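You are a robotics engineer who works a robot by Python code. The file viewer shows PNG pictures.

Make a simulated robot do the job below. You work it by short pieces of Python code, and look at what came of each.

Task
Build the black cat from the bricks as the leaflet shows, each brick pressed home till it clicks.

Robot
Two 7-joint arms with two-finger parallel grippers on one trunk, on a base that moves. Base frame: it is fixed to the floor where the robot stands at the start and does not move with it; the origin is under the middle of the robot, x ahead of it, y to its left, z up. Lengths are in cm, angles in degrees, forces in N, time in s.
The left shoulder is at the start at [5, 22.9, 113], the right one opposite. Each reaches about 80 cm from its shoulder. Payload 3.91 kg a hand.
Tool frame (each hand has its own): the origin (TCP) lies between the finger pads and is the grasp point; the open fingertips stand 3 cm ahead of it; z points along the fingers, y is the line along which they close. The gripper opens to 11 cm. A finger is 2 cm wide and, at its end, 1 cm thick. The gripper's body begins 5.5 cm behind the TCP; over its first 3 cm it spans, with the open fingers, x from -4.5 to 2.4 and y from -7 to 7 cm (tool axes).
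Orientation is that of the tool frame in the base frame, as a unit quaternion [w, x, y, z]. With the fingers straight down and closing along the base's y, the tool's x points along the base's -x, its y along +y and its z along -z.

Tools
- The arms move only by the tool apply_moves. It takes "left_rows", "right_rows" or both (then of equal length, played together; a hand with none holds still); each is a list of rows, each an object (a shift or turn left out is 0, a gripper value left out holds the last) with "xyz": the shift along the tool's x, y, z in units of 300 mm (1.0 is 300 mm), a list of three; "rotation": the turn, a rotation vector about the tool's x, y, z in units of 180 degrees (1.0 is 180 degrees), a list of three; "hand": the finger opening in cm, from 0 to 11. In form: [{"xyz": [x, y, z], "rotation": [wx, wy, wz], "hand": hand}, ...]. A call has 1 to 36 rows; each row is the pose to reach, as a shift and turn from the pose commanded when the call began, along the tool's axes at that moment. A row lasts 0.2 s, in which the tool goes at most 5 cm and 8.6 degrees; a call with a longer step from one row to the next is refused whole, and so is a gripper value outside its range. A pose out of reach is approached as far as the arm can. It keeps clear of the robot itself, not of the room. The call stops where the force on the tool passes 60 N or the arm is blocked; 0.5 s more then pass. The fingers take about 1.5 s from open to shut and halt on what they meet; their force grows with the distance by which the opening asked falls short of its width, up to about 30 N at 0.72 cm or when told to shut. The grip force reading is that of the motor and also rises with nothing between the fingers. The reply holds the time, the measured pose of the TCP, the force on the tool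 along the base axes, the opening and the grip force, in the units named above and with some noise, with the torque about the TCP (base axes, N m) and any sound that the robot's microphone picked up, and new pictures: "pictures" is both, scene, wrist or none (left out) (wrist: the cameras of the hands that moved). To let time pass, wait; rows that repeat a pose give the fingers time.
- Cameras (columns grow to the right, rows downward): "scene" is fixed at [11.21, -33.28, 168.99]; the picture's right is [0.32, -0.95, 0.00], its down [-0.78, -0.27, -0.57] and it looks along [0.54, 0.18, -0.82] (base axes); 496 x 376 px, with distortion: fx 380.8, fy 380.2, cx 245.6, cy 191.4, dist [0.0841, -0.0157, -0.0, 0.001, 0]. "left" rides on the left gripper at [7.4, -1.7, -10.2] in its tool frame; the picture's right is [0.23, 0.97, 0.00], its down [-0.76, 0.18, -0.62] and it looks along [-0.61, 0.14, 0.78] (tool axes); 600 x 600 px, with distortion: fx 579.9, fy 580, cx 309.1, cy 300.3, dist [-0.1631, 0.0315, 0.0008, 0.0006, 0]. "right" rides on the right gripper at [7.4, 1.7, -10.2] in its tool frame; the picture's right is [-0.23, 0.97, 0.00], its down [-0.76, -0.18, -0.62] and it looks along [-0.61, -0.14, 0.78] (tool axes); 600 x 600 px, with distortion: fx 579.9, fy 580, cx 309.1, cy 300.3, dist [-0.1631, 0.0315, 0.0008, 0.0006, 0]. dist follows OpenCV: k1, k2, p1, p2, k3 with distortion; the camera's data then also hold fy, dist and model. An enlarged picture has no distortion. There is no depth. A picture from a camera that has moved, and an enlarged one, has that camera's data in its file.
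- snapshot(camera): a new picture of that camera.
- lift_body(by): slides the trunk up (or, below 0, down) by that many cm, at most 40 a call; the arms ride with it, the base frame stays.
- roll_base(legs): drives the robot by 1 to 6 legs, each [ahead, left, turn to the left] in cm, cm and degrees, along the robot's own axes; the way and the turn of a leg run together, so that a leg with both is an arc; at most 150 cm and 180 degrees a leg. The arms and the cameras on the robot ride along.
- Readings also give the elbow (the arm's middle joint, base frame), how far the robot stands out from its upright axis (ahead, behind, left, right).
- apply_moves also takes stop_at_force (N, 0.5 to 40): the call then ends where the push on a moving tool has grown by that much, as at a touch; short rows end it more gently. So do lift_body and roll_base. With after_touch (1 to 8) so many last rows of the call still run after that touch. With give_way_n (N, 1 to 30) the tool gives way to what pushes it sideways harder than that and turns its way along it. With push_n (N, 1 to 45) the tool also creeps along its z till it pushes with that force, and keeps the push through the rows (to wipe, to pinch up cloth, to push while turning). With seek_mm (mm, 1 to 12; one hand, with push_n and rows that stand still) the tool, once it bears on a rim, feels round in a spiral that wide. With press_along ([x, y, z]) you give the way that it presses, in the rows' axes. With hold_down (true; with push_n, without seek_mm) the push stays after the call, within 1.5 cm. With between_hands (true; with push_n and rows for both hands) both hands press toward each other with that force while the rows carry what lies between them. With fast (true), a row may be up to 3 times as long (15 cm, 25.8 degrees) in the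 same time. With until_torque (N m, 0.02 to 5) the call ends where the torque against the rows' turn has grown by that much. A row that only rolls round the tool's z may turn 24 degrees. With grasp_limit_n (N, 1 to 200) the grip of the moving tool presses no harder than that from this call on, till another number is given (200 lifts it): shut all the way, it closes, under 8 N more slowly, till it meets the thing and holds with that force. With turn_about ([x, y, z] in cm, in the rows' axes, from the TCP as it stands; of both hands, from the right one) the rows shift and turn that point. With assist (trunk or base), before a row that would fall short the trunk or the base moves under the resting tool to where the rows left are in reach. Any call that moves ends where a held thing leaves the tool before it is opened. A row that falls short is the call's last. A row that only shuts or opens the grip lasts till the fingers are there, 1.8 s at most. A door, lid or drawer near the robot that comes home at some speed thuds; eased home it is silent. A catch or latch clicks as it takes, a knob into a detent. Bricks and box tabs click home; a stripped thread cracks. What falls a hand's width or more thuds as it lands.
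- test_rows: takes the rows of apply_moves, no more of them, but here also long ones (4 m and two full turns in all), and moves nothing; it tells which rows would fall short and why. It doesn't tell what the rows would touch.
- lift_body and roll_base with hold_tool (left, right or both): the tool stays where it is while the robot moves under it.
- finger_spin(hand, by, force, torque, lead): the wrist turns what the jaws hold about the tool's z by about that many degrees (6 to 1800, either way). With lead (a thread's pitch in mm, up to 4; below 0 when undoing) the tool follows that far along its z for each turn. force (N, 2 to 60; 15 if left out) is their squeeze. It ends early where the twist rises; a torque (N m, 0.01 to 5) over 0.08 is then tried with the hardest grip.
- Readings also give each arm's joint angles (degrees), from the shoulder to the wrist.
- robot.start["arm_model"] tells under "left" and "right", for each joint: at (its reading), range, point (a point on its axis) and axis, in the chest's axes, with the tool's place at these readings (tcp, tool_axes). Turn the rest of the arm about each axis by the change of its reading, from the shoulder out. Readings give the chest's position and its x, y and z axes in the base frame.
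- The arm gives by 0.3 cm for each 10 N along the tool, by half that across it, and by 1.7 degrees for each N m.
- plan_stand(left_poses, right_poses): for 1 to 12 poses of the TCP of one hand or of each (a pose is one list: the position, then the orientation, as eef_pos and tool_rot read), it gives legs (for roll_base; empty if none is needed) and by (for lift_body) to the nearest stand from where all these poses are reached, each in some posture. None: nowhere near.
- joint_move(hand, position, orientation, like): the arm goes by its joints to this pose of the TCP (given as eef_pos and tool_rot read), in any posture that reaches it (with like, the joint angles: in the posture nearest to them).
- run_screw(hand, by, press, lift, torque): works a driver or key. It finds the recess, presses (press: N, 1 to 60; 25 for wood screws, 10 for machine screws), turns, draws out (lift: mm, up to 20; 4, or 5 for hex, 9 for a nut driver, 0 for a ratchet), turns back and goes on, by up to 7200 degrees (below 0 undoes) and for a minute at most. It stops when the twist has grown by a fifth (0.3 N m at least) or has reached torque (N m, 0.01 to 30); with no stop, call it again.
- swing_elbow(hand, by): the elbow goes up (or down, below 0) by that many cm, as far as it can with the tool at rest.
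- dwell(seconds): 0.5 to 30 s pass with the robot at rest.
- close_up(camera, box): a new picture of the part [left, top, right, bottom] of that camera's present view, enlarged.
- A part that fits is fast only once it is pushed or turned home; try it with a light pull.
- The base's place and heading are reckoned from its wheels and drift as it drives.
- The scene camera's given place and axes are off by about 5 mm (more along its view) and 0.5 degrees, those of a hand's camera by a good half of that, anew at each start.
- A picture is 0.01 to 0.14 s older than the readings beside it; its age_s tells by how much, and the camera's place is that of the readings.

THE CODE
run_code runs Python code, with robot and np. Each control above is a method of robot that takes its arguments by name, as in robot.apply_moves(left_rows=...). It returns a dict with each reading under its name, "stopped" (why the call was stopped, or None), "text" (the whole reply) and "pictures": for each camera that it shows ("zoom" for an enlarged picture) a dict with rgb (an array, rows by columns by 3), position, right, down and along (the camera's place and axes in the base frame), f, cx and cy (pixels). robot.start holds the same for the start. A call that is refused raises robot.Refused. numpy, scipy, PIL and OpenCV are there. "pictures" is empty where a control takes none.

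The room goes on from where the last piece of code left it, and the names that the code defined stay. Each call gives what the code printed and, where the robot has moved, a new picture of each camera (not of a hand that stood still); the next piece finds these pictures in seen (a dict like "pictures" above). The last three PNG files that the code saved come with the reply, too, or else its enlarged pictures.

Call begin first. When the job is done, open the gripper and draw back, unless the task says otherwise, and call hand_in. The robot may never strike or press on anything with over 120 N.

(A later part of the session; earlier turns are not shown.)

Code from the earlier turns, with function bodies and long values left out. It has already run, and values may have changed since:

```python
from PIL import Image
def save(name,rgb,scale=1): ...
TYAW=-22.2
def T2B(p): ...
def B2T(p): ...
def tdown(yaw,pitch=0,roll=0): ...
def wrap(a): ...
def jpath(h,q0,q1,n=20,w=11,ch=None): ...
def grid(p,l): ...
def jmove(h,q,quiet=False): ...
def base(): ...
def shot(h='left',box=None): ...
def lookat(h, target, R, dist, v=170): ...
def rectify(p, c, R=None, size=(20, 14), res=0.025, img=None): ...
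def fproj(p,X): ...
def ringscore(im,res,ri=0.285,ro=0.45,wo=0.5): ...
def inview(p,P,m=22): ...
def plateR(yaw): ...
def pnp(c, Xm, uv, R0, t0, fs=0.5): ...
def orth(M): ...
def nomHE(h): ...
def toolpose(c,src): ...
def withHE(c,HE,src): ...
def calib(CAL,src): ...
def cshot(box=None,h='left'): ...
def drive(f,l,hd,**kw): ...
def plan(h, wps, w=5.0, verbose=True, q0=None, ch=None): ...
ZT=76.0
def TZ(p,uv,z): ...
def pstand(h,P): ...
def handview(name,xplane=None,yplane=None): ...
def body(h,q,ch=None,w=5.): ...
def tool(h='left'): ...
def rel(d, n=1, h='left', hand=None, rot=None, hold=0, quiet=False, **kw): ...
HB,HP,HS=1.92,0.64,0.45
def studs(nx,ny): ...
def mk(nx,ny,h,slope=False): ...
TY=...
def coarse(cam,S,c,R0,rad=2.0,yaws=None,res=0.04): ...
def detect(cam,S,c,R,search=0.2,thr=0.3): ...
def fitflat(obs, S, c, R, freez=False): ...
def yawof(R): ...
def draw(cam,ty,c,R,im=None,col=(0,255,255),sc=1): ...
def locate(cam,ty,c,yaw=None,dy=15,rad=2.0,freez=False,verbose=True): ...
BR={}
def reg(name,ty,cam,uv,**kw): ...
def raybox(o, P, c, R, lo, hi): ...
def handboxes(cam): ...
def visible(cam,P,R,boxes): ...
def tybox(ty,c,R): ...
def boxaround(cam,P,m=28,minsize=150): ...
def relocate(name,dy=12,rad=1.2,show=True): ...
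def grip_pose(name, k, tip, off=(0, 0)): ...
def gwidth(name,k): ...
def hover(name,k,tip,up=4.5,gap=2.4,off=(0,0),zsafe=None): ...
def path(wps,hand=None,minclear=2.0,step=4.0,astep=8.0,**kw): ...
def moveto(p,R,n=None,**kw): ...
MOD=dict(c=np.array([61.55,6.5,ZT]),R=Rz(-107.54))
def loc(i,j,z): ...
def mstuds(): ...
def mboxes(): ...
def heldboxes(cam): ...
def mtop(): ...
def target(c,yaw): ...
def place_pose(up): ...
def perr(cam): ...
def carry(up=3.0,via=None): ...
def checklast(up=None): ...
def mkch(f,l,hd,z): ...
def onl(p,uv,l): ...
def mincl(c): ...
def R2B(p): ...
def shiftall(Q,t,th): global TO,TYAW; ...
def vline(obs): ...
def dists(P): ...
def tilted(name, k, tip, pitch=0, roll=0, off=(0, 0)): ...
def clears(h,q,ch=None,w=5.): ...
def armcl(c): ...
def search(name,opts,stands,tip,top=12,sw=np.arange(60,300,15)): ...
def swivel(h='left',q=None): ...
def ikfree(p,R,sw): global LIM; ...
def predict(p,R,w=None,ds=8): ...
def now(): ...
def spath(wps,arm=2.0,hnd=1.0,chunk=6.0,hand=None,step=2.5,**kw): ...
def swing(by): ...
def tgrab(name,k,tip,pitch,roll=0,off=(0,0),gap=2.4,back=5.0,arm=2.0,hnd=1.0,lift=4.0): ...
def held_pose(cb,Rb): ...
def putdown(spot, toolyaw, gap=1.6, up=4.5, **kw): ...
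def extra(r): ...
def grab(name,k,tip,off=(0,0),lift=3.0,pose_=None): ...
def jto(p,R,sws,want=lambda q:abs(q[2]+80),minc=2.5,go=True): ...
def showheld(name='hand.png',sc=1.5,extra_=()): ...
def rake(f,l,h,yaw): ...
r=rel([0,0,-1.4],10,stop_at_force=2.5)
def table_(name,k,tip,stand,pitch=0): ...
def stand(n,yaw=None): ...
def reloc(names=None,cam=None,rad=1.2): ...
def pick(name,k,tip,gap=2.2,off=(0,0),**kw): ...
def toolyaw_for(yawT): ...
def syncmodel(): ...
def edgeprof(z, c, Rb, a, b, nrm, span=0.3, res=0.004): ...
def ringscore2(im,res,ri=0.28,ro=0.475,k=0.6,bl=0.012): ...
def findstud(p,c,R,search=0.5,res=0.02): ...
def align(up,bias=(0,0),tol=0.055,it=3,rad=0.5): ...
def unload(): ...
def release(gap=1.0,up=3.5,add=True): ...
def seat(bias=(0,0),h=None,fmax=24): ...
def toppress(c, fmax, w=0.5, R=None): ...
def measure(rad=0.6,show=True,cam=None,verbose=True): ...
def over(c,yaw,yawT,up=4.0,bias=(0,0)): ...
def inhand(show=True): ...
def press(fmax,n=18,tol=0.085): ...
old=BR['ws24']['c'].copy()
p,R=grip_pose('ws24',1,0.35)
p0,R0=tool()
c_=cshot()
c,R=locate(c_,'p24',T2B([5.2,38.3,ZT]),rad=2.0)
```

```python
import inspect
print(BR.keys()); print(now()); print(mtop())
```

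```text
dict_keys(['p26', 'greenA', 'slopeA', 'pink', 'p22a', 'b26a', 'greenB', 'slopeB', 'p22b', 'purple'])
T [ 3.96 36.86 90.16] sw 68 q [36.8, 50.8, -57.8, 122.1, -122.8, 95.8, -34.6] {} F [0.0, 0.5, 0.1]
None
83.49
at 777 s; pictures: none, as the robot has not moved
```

View /workdir/runs/start0/leaf.png

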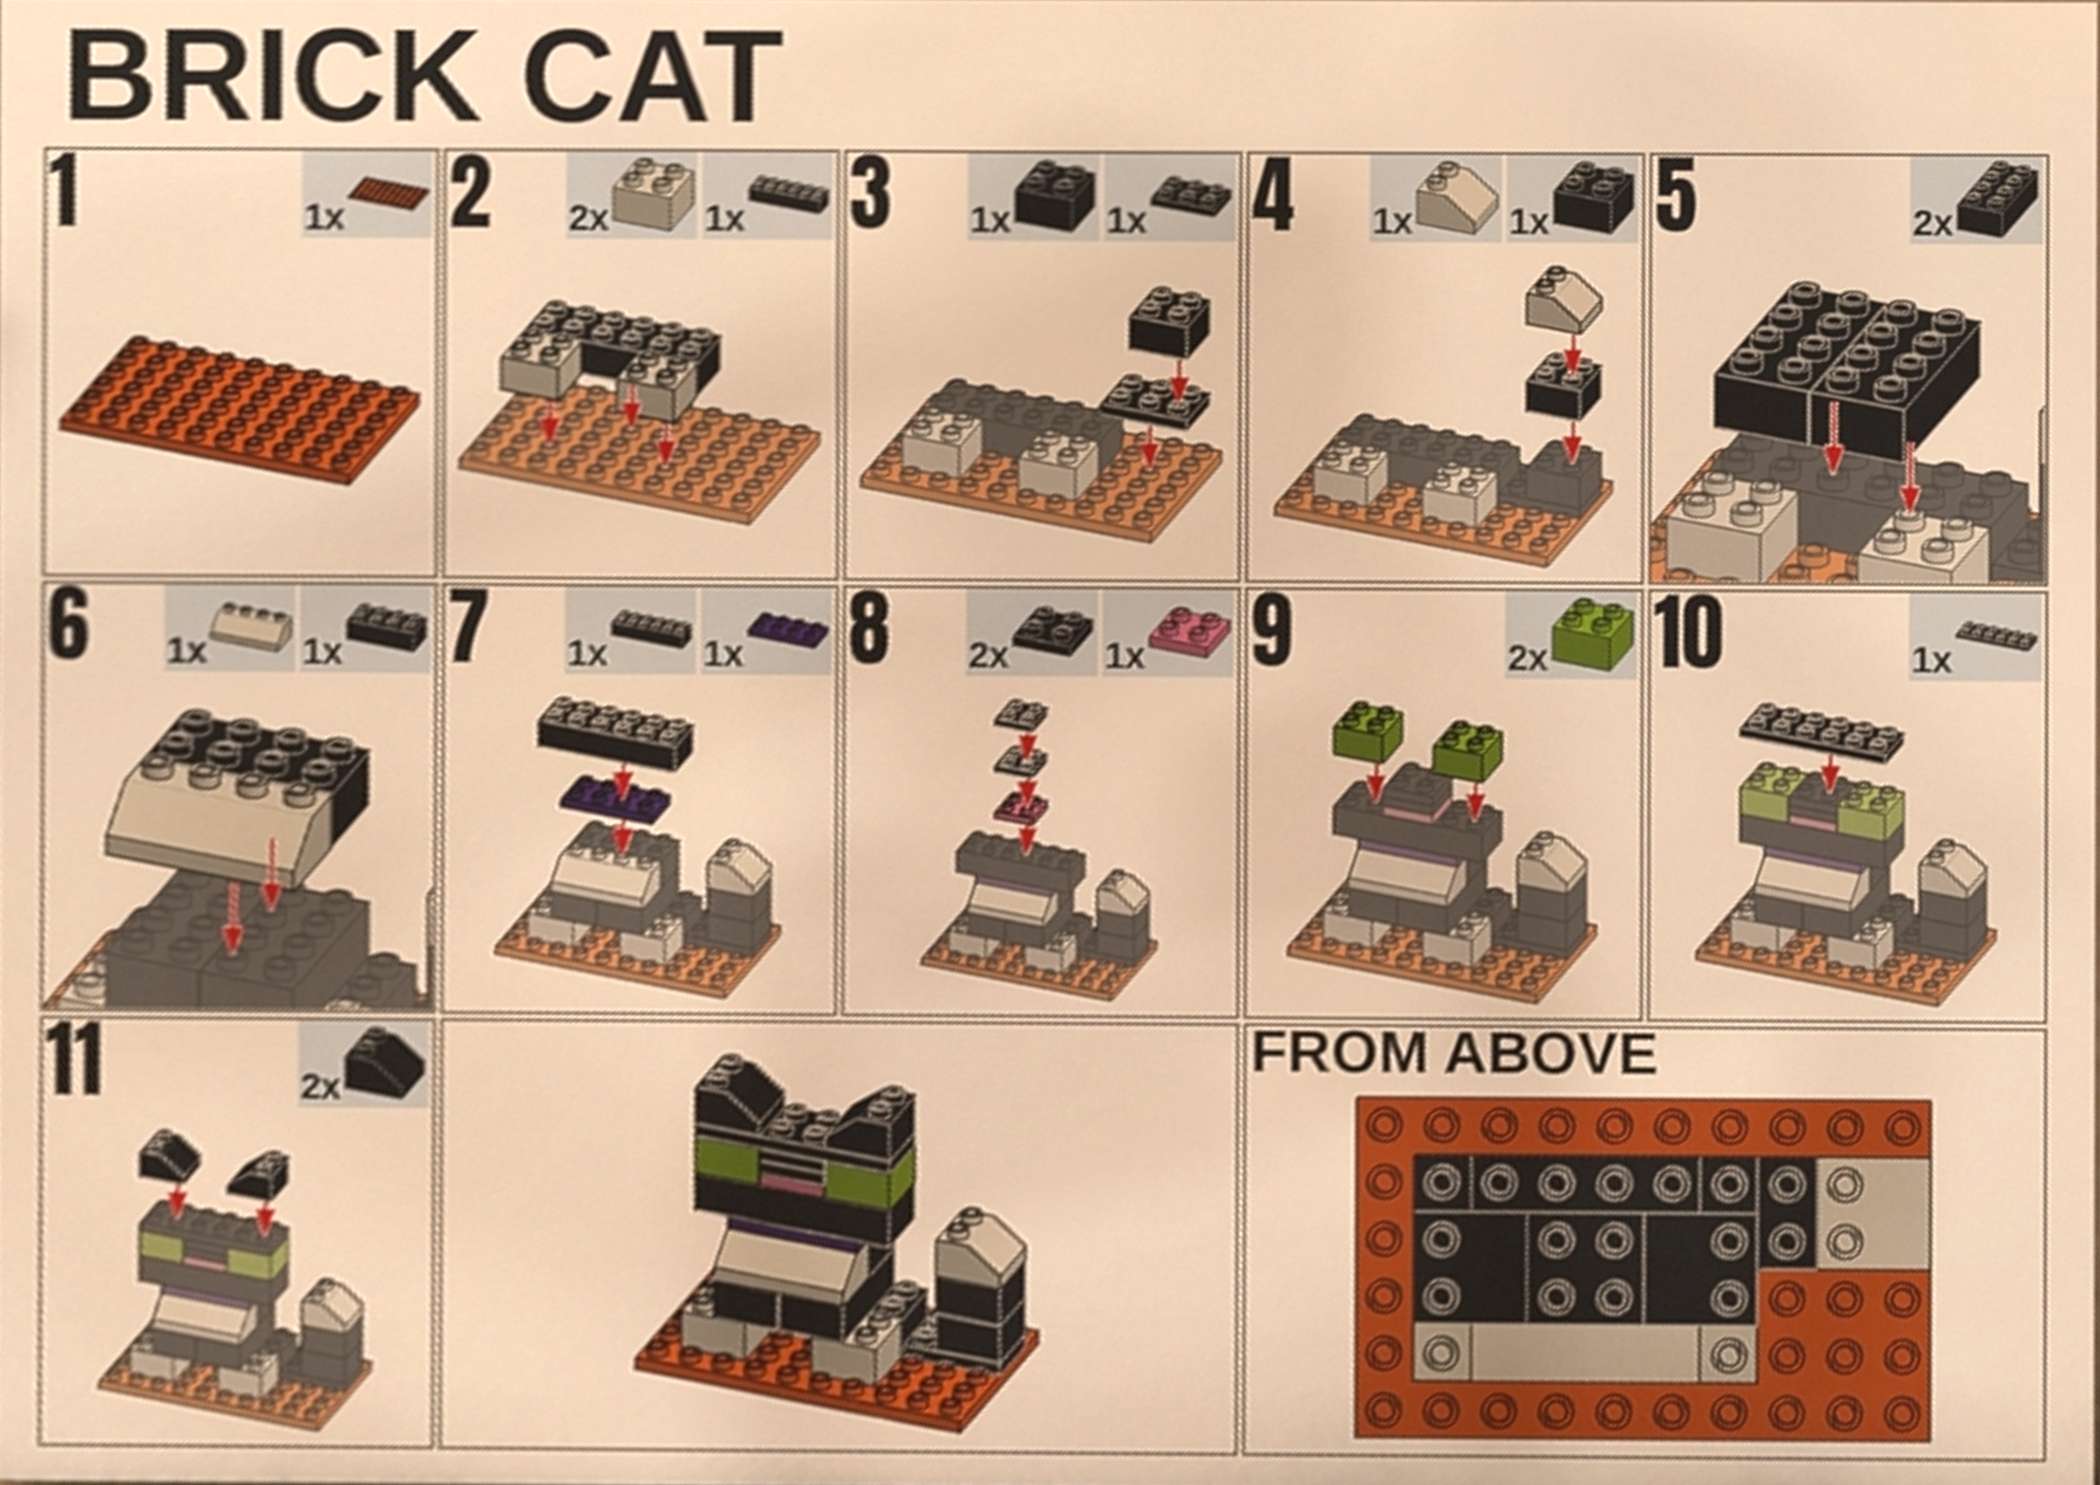

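```python
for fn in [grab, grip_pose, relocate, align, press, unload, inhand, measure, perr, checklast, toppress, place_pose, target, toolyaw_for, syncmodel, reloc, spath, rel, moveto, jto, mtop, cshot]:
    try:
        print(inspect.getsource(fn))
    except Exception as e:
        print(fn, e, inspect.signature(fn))
for k,v in BR.items(): print(k, v['ty'], np.round(B2T(v['c']),2), round(wrap(v['yaw']-TYAW),1))
r=robot.snapshot(camera='scene'); r2=robot.snapshot(camera='left')
from PIL import Image
Image.fromarray(r['pictures']['scene']['rgb']).resize((992,752)).save('a.png')
Image.fromarray(r2['pictures']['left']['rgb']).resize((900,900)).save('b.png')
```

```text
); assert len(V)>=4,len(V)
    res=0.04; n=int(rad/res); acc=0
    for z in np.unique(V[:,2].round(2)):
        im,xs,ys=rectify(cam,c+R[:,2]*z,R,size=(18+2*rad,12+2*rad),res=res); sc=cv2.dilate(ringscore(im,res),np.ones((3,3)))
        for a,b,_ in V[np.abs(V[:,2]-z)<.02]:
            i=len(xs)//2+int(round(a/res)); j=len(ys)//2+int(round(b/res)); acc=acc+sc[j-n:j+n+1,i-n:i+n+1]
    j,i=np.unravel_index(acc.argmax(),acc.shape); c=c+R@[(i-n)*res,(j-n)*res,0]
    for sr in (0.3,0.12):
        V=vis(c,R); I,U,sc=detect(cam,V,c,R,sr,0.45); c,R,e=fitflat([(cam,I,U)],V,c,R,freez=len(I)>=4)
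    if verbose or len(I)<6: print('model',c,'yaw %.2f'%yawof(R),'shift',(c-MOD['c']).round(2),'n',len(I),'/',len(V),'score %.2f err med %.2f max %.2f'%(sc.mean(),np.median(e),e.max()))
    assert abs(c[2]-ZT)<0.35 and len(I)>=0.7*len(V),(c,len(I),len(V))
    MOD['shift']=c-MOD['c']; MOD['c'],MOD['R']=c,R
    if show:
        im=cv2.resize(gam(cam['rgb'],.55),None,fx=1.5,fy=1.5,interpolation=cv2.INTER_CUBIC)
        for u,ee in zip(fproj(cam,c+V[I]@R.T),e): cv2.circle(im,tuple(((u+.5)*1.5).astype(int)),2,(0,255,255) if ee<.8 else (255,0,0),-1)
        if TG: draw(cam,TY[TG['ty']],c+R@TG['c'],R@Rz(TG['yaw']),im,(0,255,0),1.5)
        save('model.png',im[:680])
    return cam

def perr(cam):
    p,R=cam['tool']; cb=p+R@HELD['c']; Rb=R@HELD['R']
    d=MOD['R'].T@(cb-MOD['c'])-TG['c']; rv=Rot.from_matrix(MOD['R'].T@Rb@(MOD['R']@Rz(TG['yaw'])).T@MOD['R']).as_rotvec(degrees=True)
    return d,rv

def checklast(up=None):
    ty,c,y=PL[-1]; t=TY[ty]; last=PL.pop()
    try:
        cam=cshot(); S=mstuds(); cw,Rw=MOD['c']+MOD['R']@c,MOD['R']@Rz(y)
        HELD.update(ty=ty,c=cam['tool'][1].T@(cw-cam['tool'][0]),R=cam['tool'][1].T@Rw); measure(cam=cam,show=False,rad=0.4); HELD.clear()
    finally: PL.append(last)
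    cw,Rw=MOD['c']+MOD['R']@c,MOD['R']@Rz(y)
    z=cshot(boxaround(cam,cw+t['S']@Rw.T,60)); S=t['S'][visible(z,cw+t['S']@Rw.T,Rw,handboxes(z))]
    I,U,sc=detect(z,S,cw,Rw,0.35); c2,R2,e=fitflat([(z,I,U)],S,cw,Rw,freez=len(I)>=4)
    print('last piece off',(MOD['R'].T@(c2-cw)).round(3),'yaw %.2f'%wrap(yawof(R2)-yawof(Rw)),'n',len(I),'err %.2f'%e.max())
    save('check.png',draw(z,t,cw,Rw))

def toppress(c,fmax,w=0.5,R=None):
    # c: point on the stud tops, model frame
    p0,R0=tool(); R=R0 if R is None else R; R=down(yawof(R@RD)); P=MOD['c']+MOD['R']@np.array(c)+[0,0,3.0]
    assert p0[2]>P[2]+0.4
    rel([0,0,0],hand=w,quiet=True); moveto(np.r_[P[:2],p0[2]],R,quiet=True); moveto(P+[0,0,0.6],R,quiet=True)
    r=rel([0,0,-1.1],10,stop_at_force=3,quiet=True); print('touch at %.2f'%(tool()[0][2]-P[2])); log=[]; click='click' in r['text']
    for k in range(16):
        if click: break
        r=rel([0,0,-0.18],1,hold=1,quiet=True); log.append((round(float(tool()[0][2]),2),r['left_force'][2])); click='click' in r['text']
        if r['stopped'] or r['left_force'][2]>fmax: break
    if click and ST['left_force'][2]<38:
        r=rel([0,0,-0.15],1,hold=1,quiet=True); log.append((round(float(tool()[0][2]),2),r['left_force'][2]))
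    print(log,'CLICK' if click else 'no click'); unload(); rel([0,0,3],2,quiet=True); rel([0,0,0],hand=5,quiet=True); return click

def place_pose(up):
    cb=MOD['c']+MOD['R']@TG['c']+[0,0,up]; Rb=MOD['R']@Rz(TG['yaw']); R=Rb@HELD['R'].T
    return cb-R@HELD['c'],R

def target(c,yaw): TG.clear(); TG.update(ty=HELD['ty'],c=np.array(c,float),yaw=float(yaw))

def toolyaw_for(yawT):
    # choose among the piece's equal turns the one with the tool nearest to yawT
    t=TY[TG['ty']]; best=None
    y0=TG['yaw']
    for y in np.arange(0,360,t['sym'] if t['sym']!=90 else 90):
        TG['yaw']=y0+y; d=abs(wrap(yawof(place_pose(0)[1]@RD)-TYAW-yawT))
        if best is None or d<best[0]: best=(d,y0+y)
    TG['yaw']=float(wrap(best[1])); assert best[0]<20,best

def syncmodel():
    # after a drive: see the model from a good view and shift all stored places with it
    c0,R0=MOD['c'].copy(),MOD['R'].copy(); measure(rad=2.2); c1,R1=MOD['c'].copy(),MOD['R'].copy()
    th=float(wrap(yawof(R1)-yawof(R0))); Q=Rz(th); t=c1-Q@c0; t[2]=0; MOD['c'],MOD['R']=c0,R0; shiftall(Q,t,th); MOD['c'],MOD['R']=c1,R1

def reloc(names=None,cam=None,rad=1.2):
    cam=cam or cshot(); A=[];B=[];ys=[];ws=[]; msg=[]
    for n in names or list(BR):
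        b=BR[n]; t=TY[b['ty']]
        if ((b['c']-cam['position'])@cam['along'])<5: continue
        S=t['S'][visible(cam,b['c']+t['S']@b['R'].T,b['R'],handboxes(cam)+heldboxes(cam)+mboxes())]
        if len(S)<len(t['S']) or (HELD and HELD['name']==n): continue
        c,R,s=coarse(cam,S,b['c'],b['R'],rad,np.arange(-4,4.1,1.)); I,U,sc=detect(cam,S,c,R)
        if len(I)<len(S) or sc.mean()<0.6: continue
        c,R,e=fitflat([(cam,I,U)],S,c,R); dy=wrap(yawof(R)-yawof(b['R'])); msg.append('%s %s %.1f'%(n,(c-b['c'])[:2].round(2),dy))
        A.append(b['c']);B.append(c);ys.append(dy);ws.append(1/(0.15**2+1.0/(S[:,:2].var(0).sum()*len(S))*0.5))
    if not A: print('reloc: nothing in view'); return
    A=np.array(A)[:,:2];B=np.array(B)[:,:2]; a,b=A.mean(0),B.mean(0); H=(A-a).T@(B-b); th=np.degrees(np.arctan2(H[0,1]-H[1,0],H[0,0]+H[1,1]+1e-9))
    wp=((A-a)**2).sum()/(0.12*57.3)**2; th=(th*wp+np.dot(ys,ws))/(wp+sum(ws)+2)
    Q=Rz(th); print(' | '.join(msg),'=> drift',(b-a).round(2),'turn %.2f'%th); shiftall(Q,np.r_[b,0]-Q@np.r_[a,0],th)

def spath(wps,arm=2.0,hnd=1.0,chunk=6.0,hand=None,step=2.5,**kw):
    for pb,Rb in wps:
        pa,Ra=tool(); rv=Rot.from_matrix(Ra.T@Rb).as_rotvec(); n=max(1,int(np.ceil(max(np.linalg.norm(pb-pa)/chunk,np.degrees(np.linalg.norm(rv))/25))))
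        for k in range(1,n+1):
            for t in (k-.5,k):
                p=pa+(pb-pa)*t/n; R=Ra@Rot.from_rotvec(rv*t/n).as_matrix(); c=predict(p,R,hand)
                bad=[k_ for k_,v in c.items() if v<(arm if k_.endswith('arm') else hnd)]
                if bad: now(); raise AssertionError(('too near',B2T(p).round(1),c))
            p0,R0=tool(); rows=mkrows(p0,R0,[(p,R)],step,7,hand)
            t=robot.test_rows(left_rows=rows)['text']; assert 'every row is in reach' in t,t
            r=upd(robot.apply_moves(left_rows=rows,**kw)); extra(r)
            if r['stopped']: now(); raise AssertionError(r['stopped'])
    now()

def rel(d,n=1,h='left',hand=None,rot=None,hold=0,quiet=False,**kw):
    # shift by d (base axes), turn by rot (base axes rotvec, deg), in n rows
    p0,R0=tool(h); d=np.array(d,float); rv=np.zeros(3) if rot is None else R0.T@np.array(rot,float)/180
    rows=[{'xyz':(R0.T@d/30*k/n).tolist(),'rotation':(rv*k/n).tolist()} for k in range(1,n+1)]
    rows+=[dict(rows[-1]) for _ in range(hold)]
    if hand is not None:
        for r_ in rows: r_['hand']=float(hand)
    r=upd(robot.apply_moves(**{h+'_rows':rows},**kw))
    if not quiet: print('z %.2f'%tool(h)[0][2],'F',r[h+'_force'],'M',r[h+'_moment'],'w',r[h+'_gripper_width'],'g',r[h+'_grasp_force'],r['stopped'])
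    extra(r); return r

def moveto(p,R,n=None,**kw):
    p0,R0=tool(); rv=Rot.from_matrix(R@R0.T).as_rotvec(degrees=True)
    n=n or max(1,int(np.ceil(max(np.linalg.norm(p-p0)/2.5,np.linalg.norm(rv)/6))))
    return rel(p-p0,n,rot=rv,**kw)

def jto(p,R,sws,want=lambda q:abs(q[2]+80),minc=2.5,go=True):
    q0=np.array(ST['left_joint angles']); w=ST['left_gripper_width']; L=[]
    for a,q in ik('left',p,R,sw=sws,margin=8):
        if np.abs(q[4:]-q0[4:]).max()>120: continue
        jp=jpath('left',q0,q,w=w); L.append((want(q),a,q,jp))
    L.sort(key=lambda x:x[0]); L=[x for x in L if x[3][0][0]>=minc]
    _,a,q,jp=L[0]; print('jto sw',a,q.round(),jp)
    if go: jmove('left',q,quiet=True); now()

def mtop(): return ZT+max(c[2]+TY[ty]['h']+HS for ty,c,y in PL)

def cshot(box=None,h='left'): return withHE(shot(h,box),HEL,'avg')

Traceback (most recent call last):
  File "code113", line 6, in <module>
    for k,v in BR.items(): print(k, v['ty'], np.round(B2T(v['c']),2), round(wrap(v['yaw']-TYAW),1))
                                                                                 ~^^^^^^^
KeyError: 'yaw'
at 777 s; pictures: none, as the robot has not moved
```

```python
for k,v in BR.items(): print(k, v['ty'], np.round(B2T(v['c']),2), round(float(wrap(yawof(v['R'])-TYAW)),1))
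r=robot.snapshot(camera='scene'); r2=robot.snapshot(camera='left')
from PIL import Image
Image.fromarray(r['pictures']['scene']['rgb']).resize((992,752)).save('a.png')
Image.fromarray(r2['pictures']['left']['rgb']).resize((900,900)).save('b.png')
```

```text
p26 p26 [13.66 10.47 76.  ] 132.6
greenA b22 [14.36 36.1  76.  ] 23.6
slopeA s22 [21.42 39.66 76.  ] -174.7
pink p22 [15.89 19.84 76.  ] -15.1
p22a p22 [41.13 22.41 76.  ] 41.3
b26a b26 [34.61 25.6  76.  ] 48.7
greenB b22 [30.34 17.79 76.  ] 95.1
slopeB s22 [ 7.05 30.21 76.  ] 29.9
p22b p22 [ 4.01 17.56 76.  ] 64.8
purple p24 [ 6.86 38.34 76.  ] 67.6
at 777 s; pictures: a.png, b.png
```

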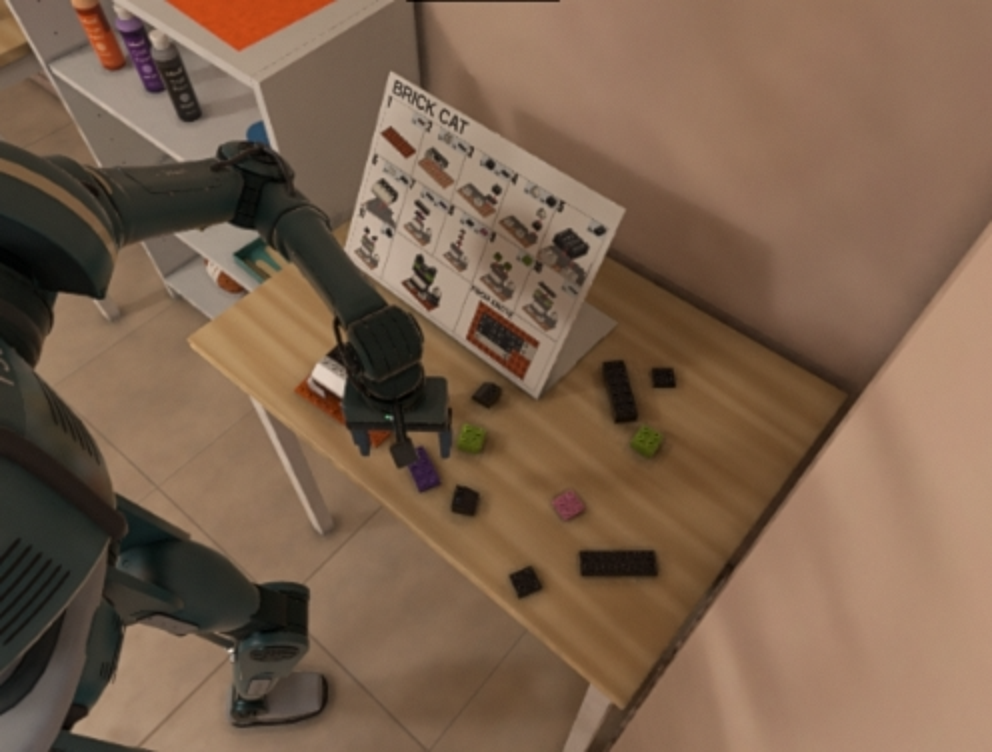

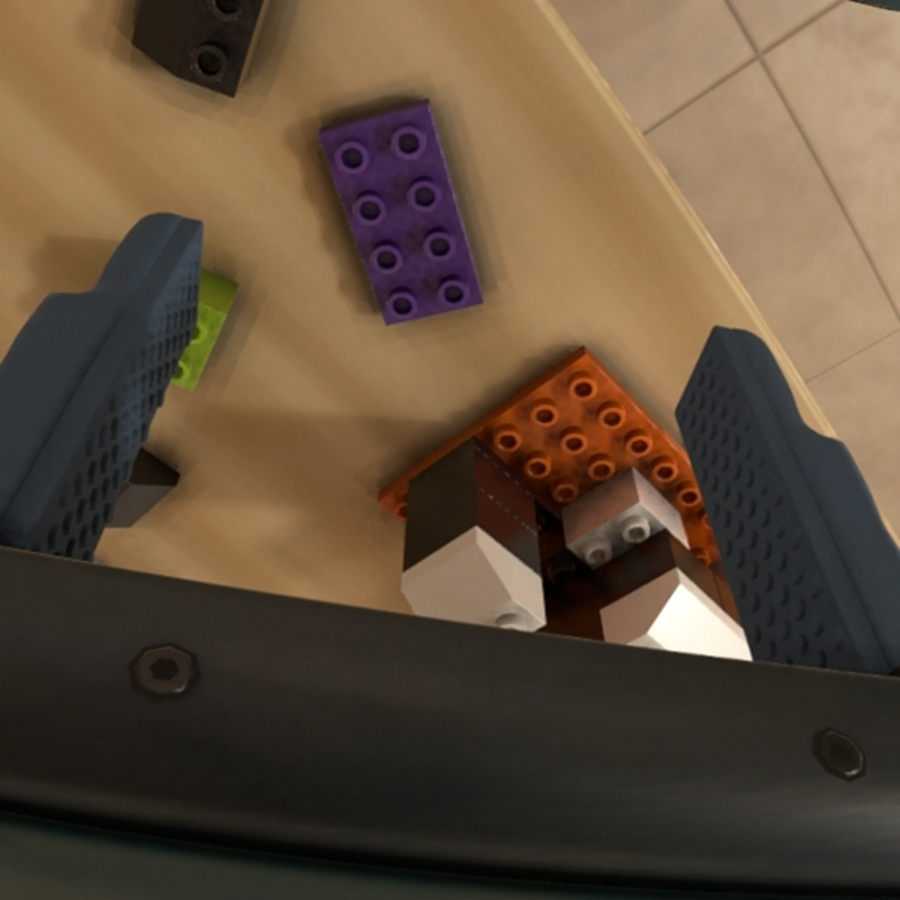

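```python
pick('purple',-1,0.2,gap=1.6)
```

```text
tool yawT -22
T [ 5.79 38.78 83.73] sw 79 q [37.6, 55.2, -69.0, 114.9, -125.3, 80.7, -100.5] {} F [0.2, -1.4, -0.4]
purple T [ 6.84 38.31 76.  ] yawT 67.6 moved [-0.03 -0.02  0.  ] n 8 / 8 score 1.24 err max 0.26
z 79.22 F [0.2, 1.1, 0.6] M [0.0, 0.01, -0.02] w 6.31 g 29.4 None
expected [-0.02  -0.013  3.225] yaw 89.96
z 82.76 F [-0.2, 0.2, 0.1] M [0.0, 0.01, -0.01] w 6.31 g 30.2 None
in hand [ 0.004 -0.018  3.248] yaw 89.95 n 8 score 1.15 err 0.37 6dof tilt [ 0.478 -0.029] c [-0.016 -0.01   3.264] e 0.14
at 786 s; pictures: scene, left, loc.png, hand.png
```

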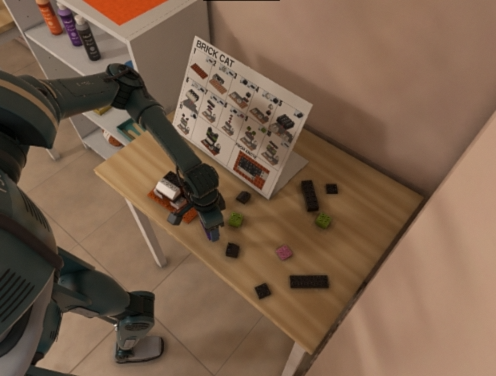

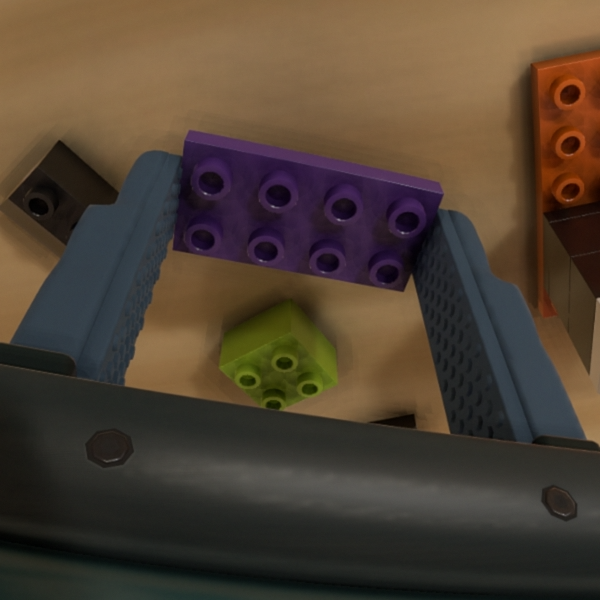

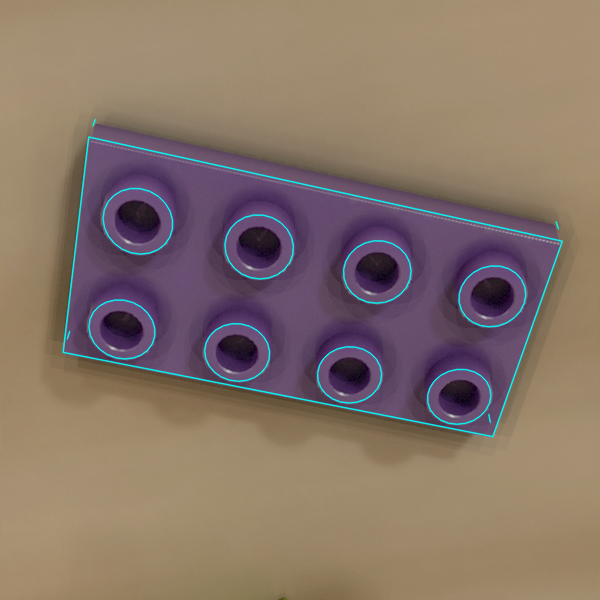

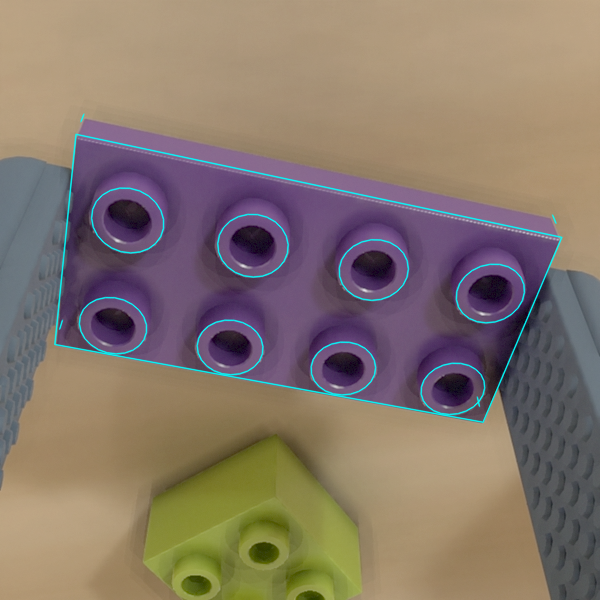

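```python
over(loc(3.5,2.5,HP+3*HB),0,5.5,up=2.0)
now()
```

```text
T [ 9.02 55.29 88.35] sw 112 q [27.1, 92.4, -66.2, 129.3, -115.3, 59.6, -85.3] {} F [1.2, 0.2, -0.6]
model [61.454  6.732 76.043] yaw -106.02 shift [-0.02 -0.04  0.05] n 11 / 11 score 1.03 err med 0.30 max 0.80
model [61.448  6.848 76.014] yaw -105.91 shift [-0.01  0.12 -0.03] n 11 / 11 score 1.09 err med 0.29 max 0.59
(array([ 0.162, -0.016,  2.096]), array([ 0.529, -0.059, -0.049]))
T [ 8.92 55.18 87.71] sw 112 q [26.6, 91.2, -66.6, 129.1, -117.7, 59.7, -83.7] {} F [0.1, -0.1, -0.1]
at 790 s; pictures: scene, left, model.png
```

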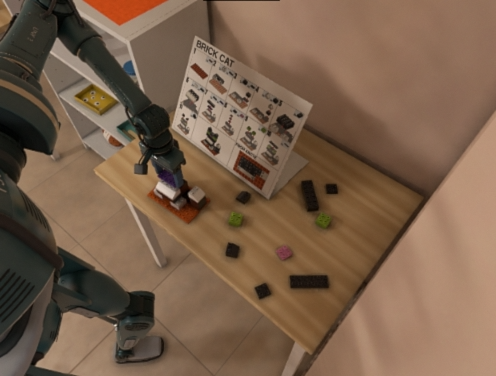

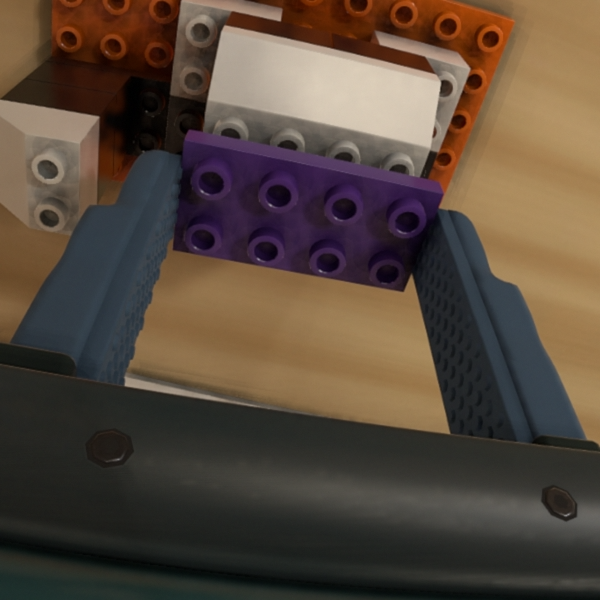

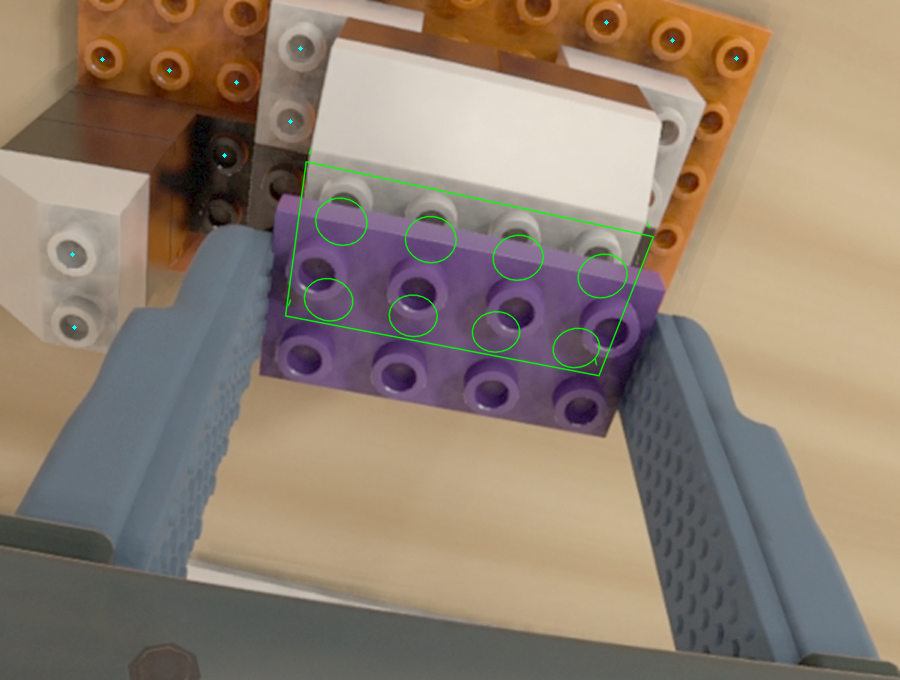

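```python
ok=seat(fmax=34); print(ok)
if ok: release(); checklast()
```

```text
off [ 0.162 -0.016  2.096] rot [ 0.53 -0.06 -0.05] F [0.1, -0.1, -0.1]
  off [0.061 0.077 0.794] rot [ 0.54 -0.06 -0.07] F [-0.1, -0.2, 0.7]
  off [-0.021  0.026  0.784] rot [-0.19  0.06  0.48] F [-0.7, -0.2, -0.9]
touch [0.009 0.017 0.328] [-0.23  0.07 -0.11]
  >> heard: click
[(85.91, 2.4), (85.9, 8.3), (85.96, 12.8), (85.94, 18.7), (85.93, 20.5), (85.76, 17.7), (85.66, 22.4), (85.59, 24.7)] F [0.6, 2.7, 24.7] CLICK
now [ 0.012  0.027 -0.059] [ 0.012  0.167 -0.122]
True
model [61.411  6.799 75.967] yaw -105.39 shift [ 0.01 -0.01 -0.05] n 14 / 14 score 1.03 err med 0.30 max 0.68
last piece off [-0.004  0.017  0.002] yaw 0.02 n 8 err 0.16
at 801 s; pictures: scene, left, model.png, check.png
```

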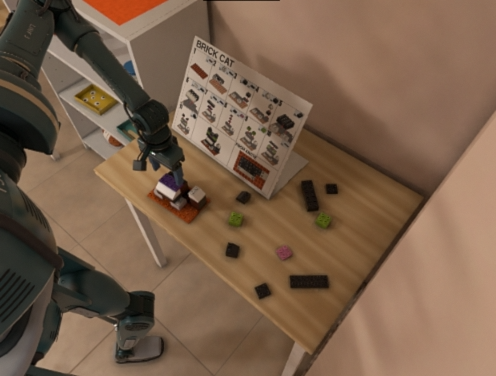

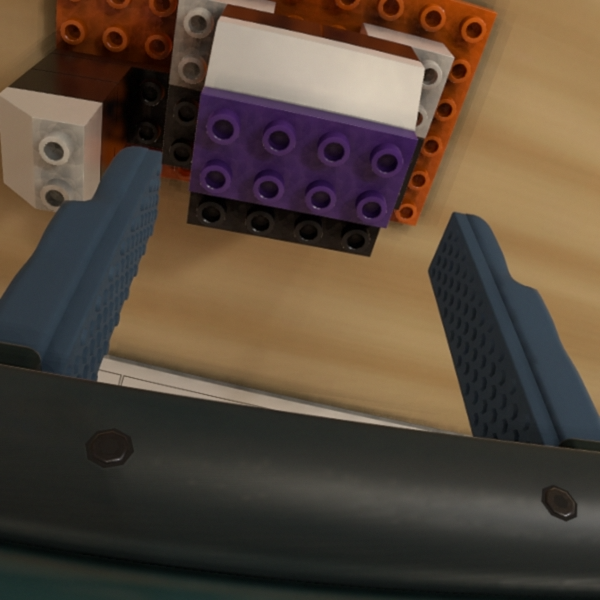

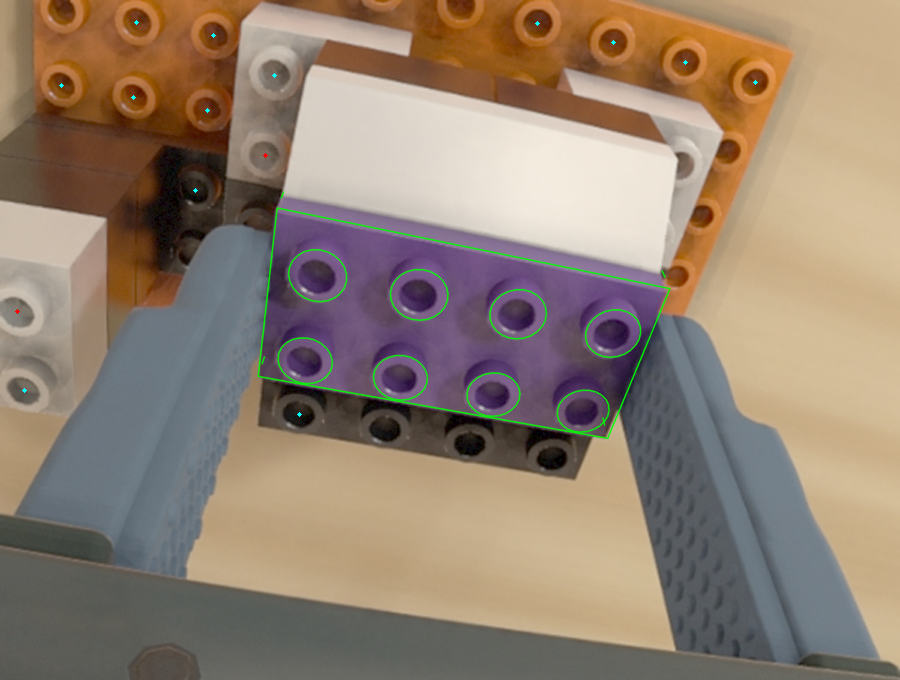

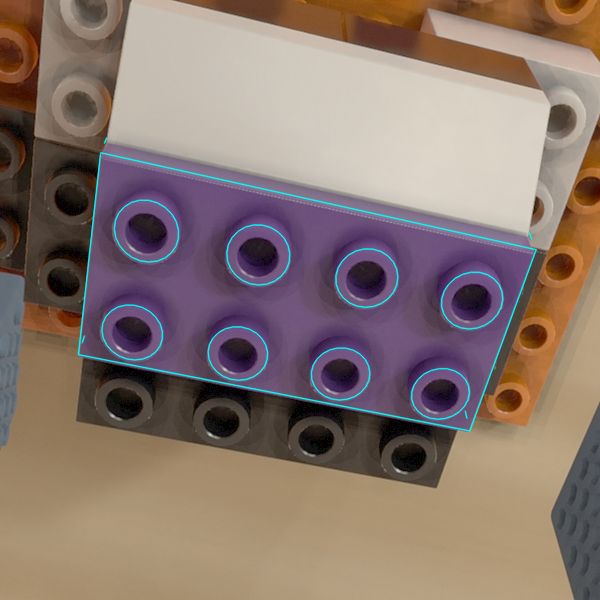

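```python
stand('R',30); reloc(); now()
p,R=grip_pose('b26a',0,0.6); print(predict(p,R,5.4), predict(p+[0,0,4.5]+R@[1.0,0,0],R,5.4))
```

```text
T [ 7.95 51.63 92.64] sw 102 q [31.0, 89.0, -59.0, 134.2, -111.0, 71.1, -56.8] {} F [0.1, 0.0, -0.1]
base [-25.549  21.19  -45.032] None
greenA [ 0.26 -0.29] 0.2 => drift [ 0.26 -0.29] turn 0.19
T [17.37 25.99 92.71] sw 102 q [31.0, 89.1, -59.1, 134.2, -111.0, 70.9, -57.0] {} F [-0.3, 0.3, -0.1]
{'leaf:arm': 4.3, 'leaf:hand': 2.4} {'leaf:hand': 3.1}
at 805 s; pictures: scene, right, left
```

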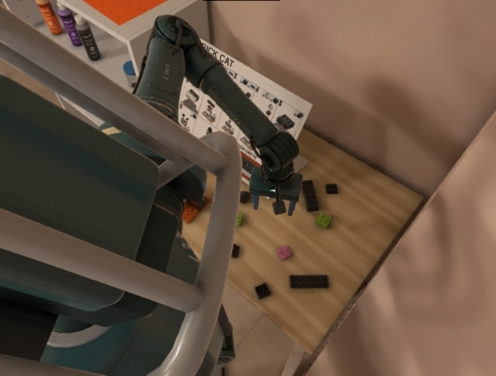

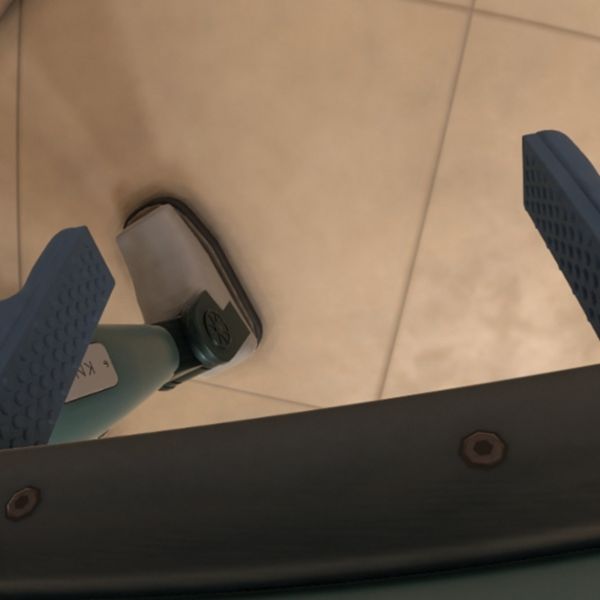

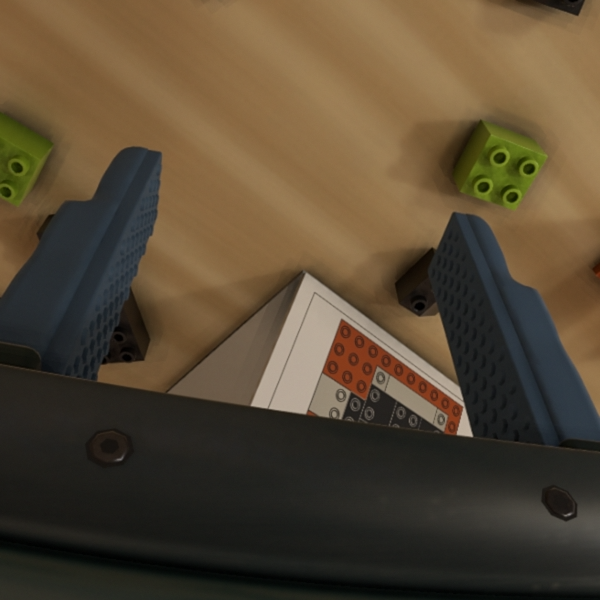

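```python
pick('b26a',0,0.6)
```

```text
tool yawT 49
T [34.08 24.75 84.17] sw 94 q [33.2, 70.4, -56.1, 90.0, -107.7, 69.7, -68.7] {'leaf:hand': 3.1} F [0.0, 0.3, 0.7]
b26a T [34.37 25.57 76.  ] yawT 48.5 moved [-0.24  0.06  0.  ] n 12 / 12 score 1.17 err max 0.32
z 79.64 F [-0.7, -0.6, 0.0] M [-0.01, -0.02, -0.03] w 3.04 g 29.9 None
expected [-0.041  0.009  3.644] yaw 0.36
z 83.15 F [-0.7, 0.6, -0.3] M [-0.01, -0.03, 0.02] w 3.04 g 30.4 None
in hand [-0.005 -0.015  3.666] yaw -0.00 n 10 score 1.19 err 0.49 6dof tilt [-0.09   0.064] c [-0.012 -0.02   3.672] e 0.44
at 813 s; pictures: scene, left, loc.png, hand.png
```

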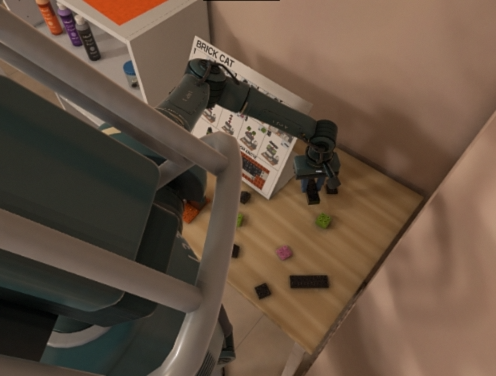

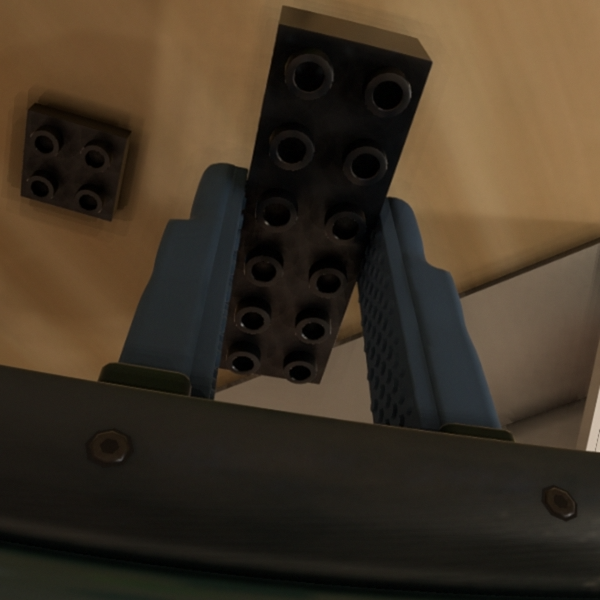

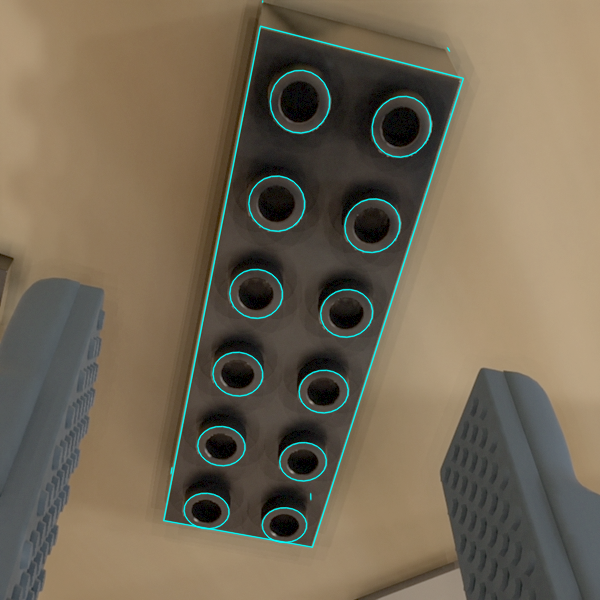

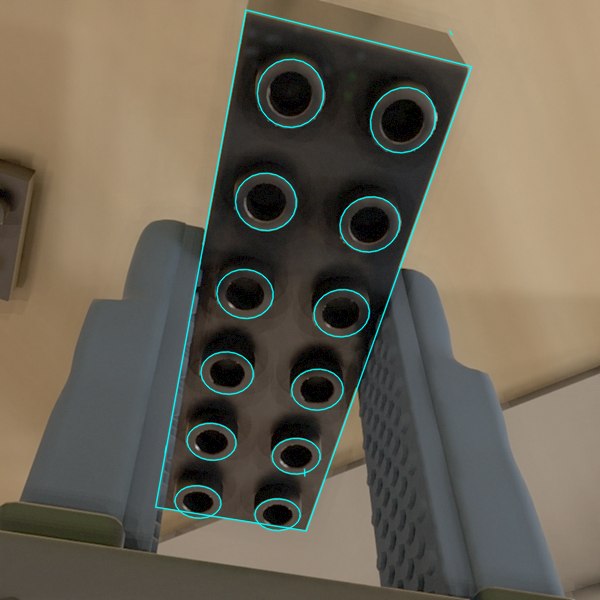

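```python
p0,R0=tool(); spath([(np.r_[p0[:2],86]+T2B([0,-2,0])-T2B([0,0,0]),R0),(T2B([22,23,92.5]),R0)],chunk=12,step=4)
stand('B',94.7); syncmodel(); over(loc(3.5,2.5,2*HP+3*HB),0,95,up=2.0); now()
```

```text
T [22.03 23.15 92.76] sw 94 q [32.9, 81.6, -53.8, 123.8, -107.9, 77.1, -44.9] {} F [-0.6, 0.7, -0.6]
T [17.41 25.82 92.78] sw 101 q [27.3, 88.7, -54.9, 134.0, -110.6, 71.5, 8.3] {} F [0.6, -0.4, 0.6]
base [-36.665  47.073 -45.423] None
model [61.686  6.707 76.056] yaw -105.32 shift [0.08 0.19 0.09] n 10 / 10 score 1.12 err med 0.17 max 0.71
T [ 8.85 55.21 92.78] sw 111 q [25.5, 97.5, -56.7, 131.4, -106.2, 62.6, 1.1] {} F [0.4, 0.9, 0.2]
model [61.777  6.749 76.013] yaw -105.41 shift [ 0.09  0.04 -0.04] n 8 / 8 score 1.14 err med 0.20 max 0.36
model [61.725  6.684 76.112] yaw -105.71 shift [-0.05 -0.06  0.1 ] n 4 / 4 score 0.97 err med 0.27 max 0.33
(array([-0.181,  0.05 ,  1.912]), array([ 0.397, -0.132,  0.234]))
T [ 8.94 55.45 88.73] sw 113 q [22.0, 92.9, -59.9, 127.6, -113.6, 59.1, 3.2] {} F [-0.7, -0.3, 0.1]
at 825 s; pictures: scene, right, left, model.png
```

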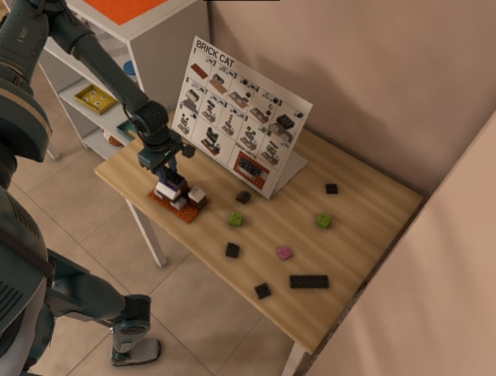

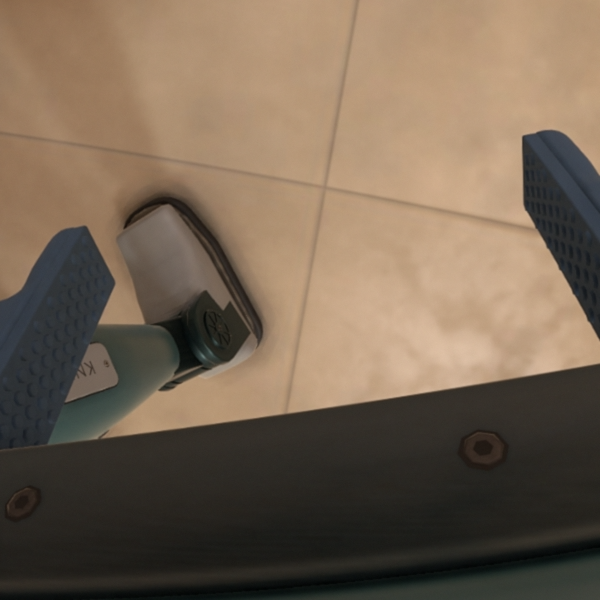

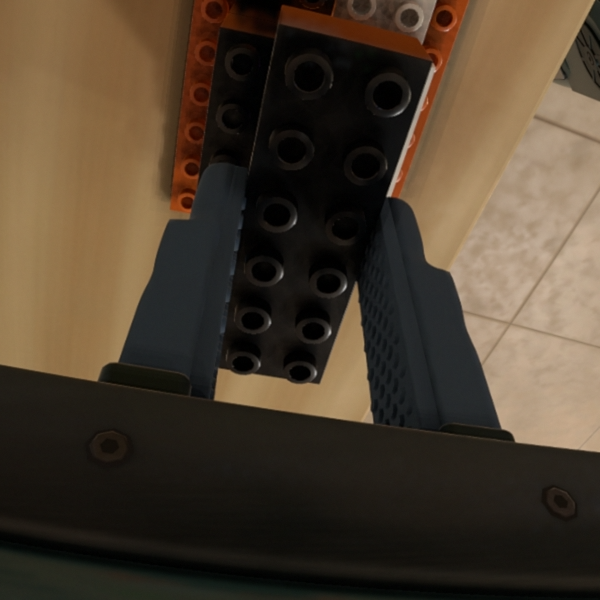

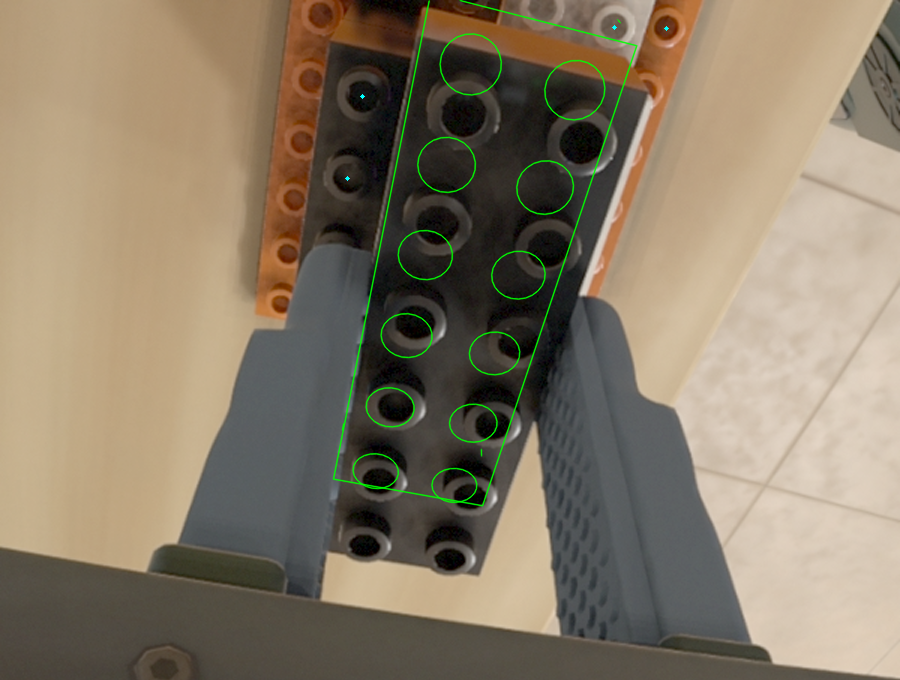

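```python
ok=seat(fmax=34); print(ok)
if ok: release(); checklast()
```

```text
model [61.724  6.684 76.111] yaw -105.70 shift [-0.  0. -0.] n 4 / 4 score 0.96 err med 0.18 max 0.28
  off [-0.18   0.051  1.913] rot [ 0.4  -0.13  0.22] F [-0.7, -0.3, 0.1]
model [61.763  6.742 76.012] yaw -105.28 shift [ 0.04  0.06 -0.1 ] n 3 / 3 score 0.94 err med 0.26 max 0.71
  off [0.003 0.029 0.859] rot [-0.   -0.4  -0.22] F [-0.2, 0.3, 0.3]
Traceback (most recent call last):
  File "code122", line 1, in <module>
    ok=seat(fmax=34); print(ok)
  File "code97", line 5, in seat
    return press(fmax)
  File "code105", line 3, in press
    r=rel([0,0,-0.8],8,stop_at_force=3,quiet=True); cam=measure(rad=0.3,verbose=False); d,rv=perr(cam); print('touch',d.round(3),rv.round(2)); click='click' in r['text']
                                                        ~~~~~~~^^^^^^^^^^^^^^^^^^^^^^^
  File "code101", line 4, in measure
    V=vis(c,R); assert len(V)>=4,len(V)
                       ^^^^^^^^^
AssertionError: 3
at 828 s; pictures: scene, left, model.png
```

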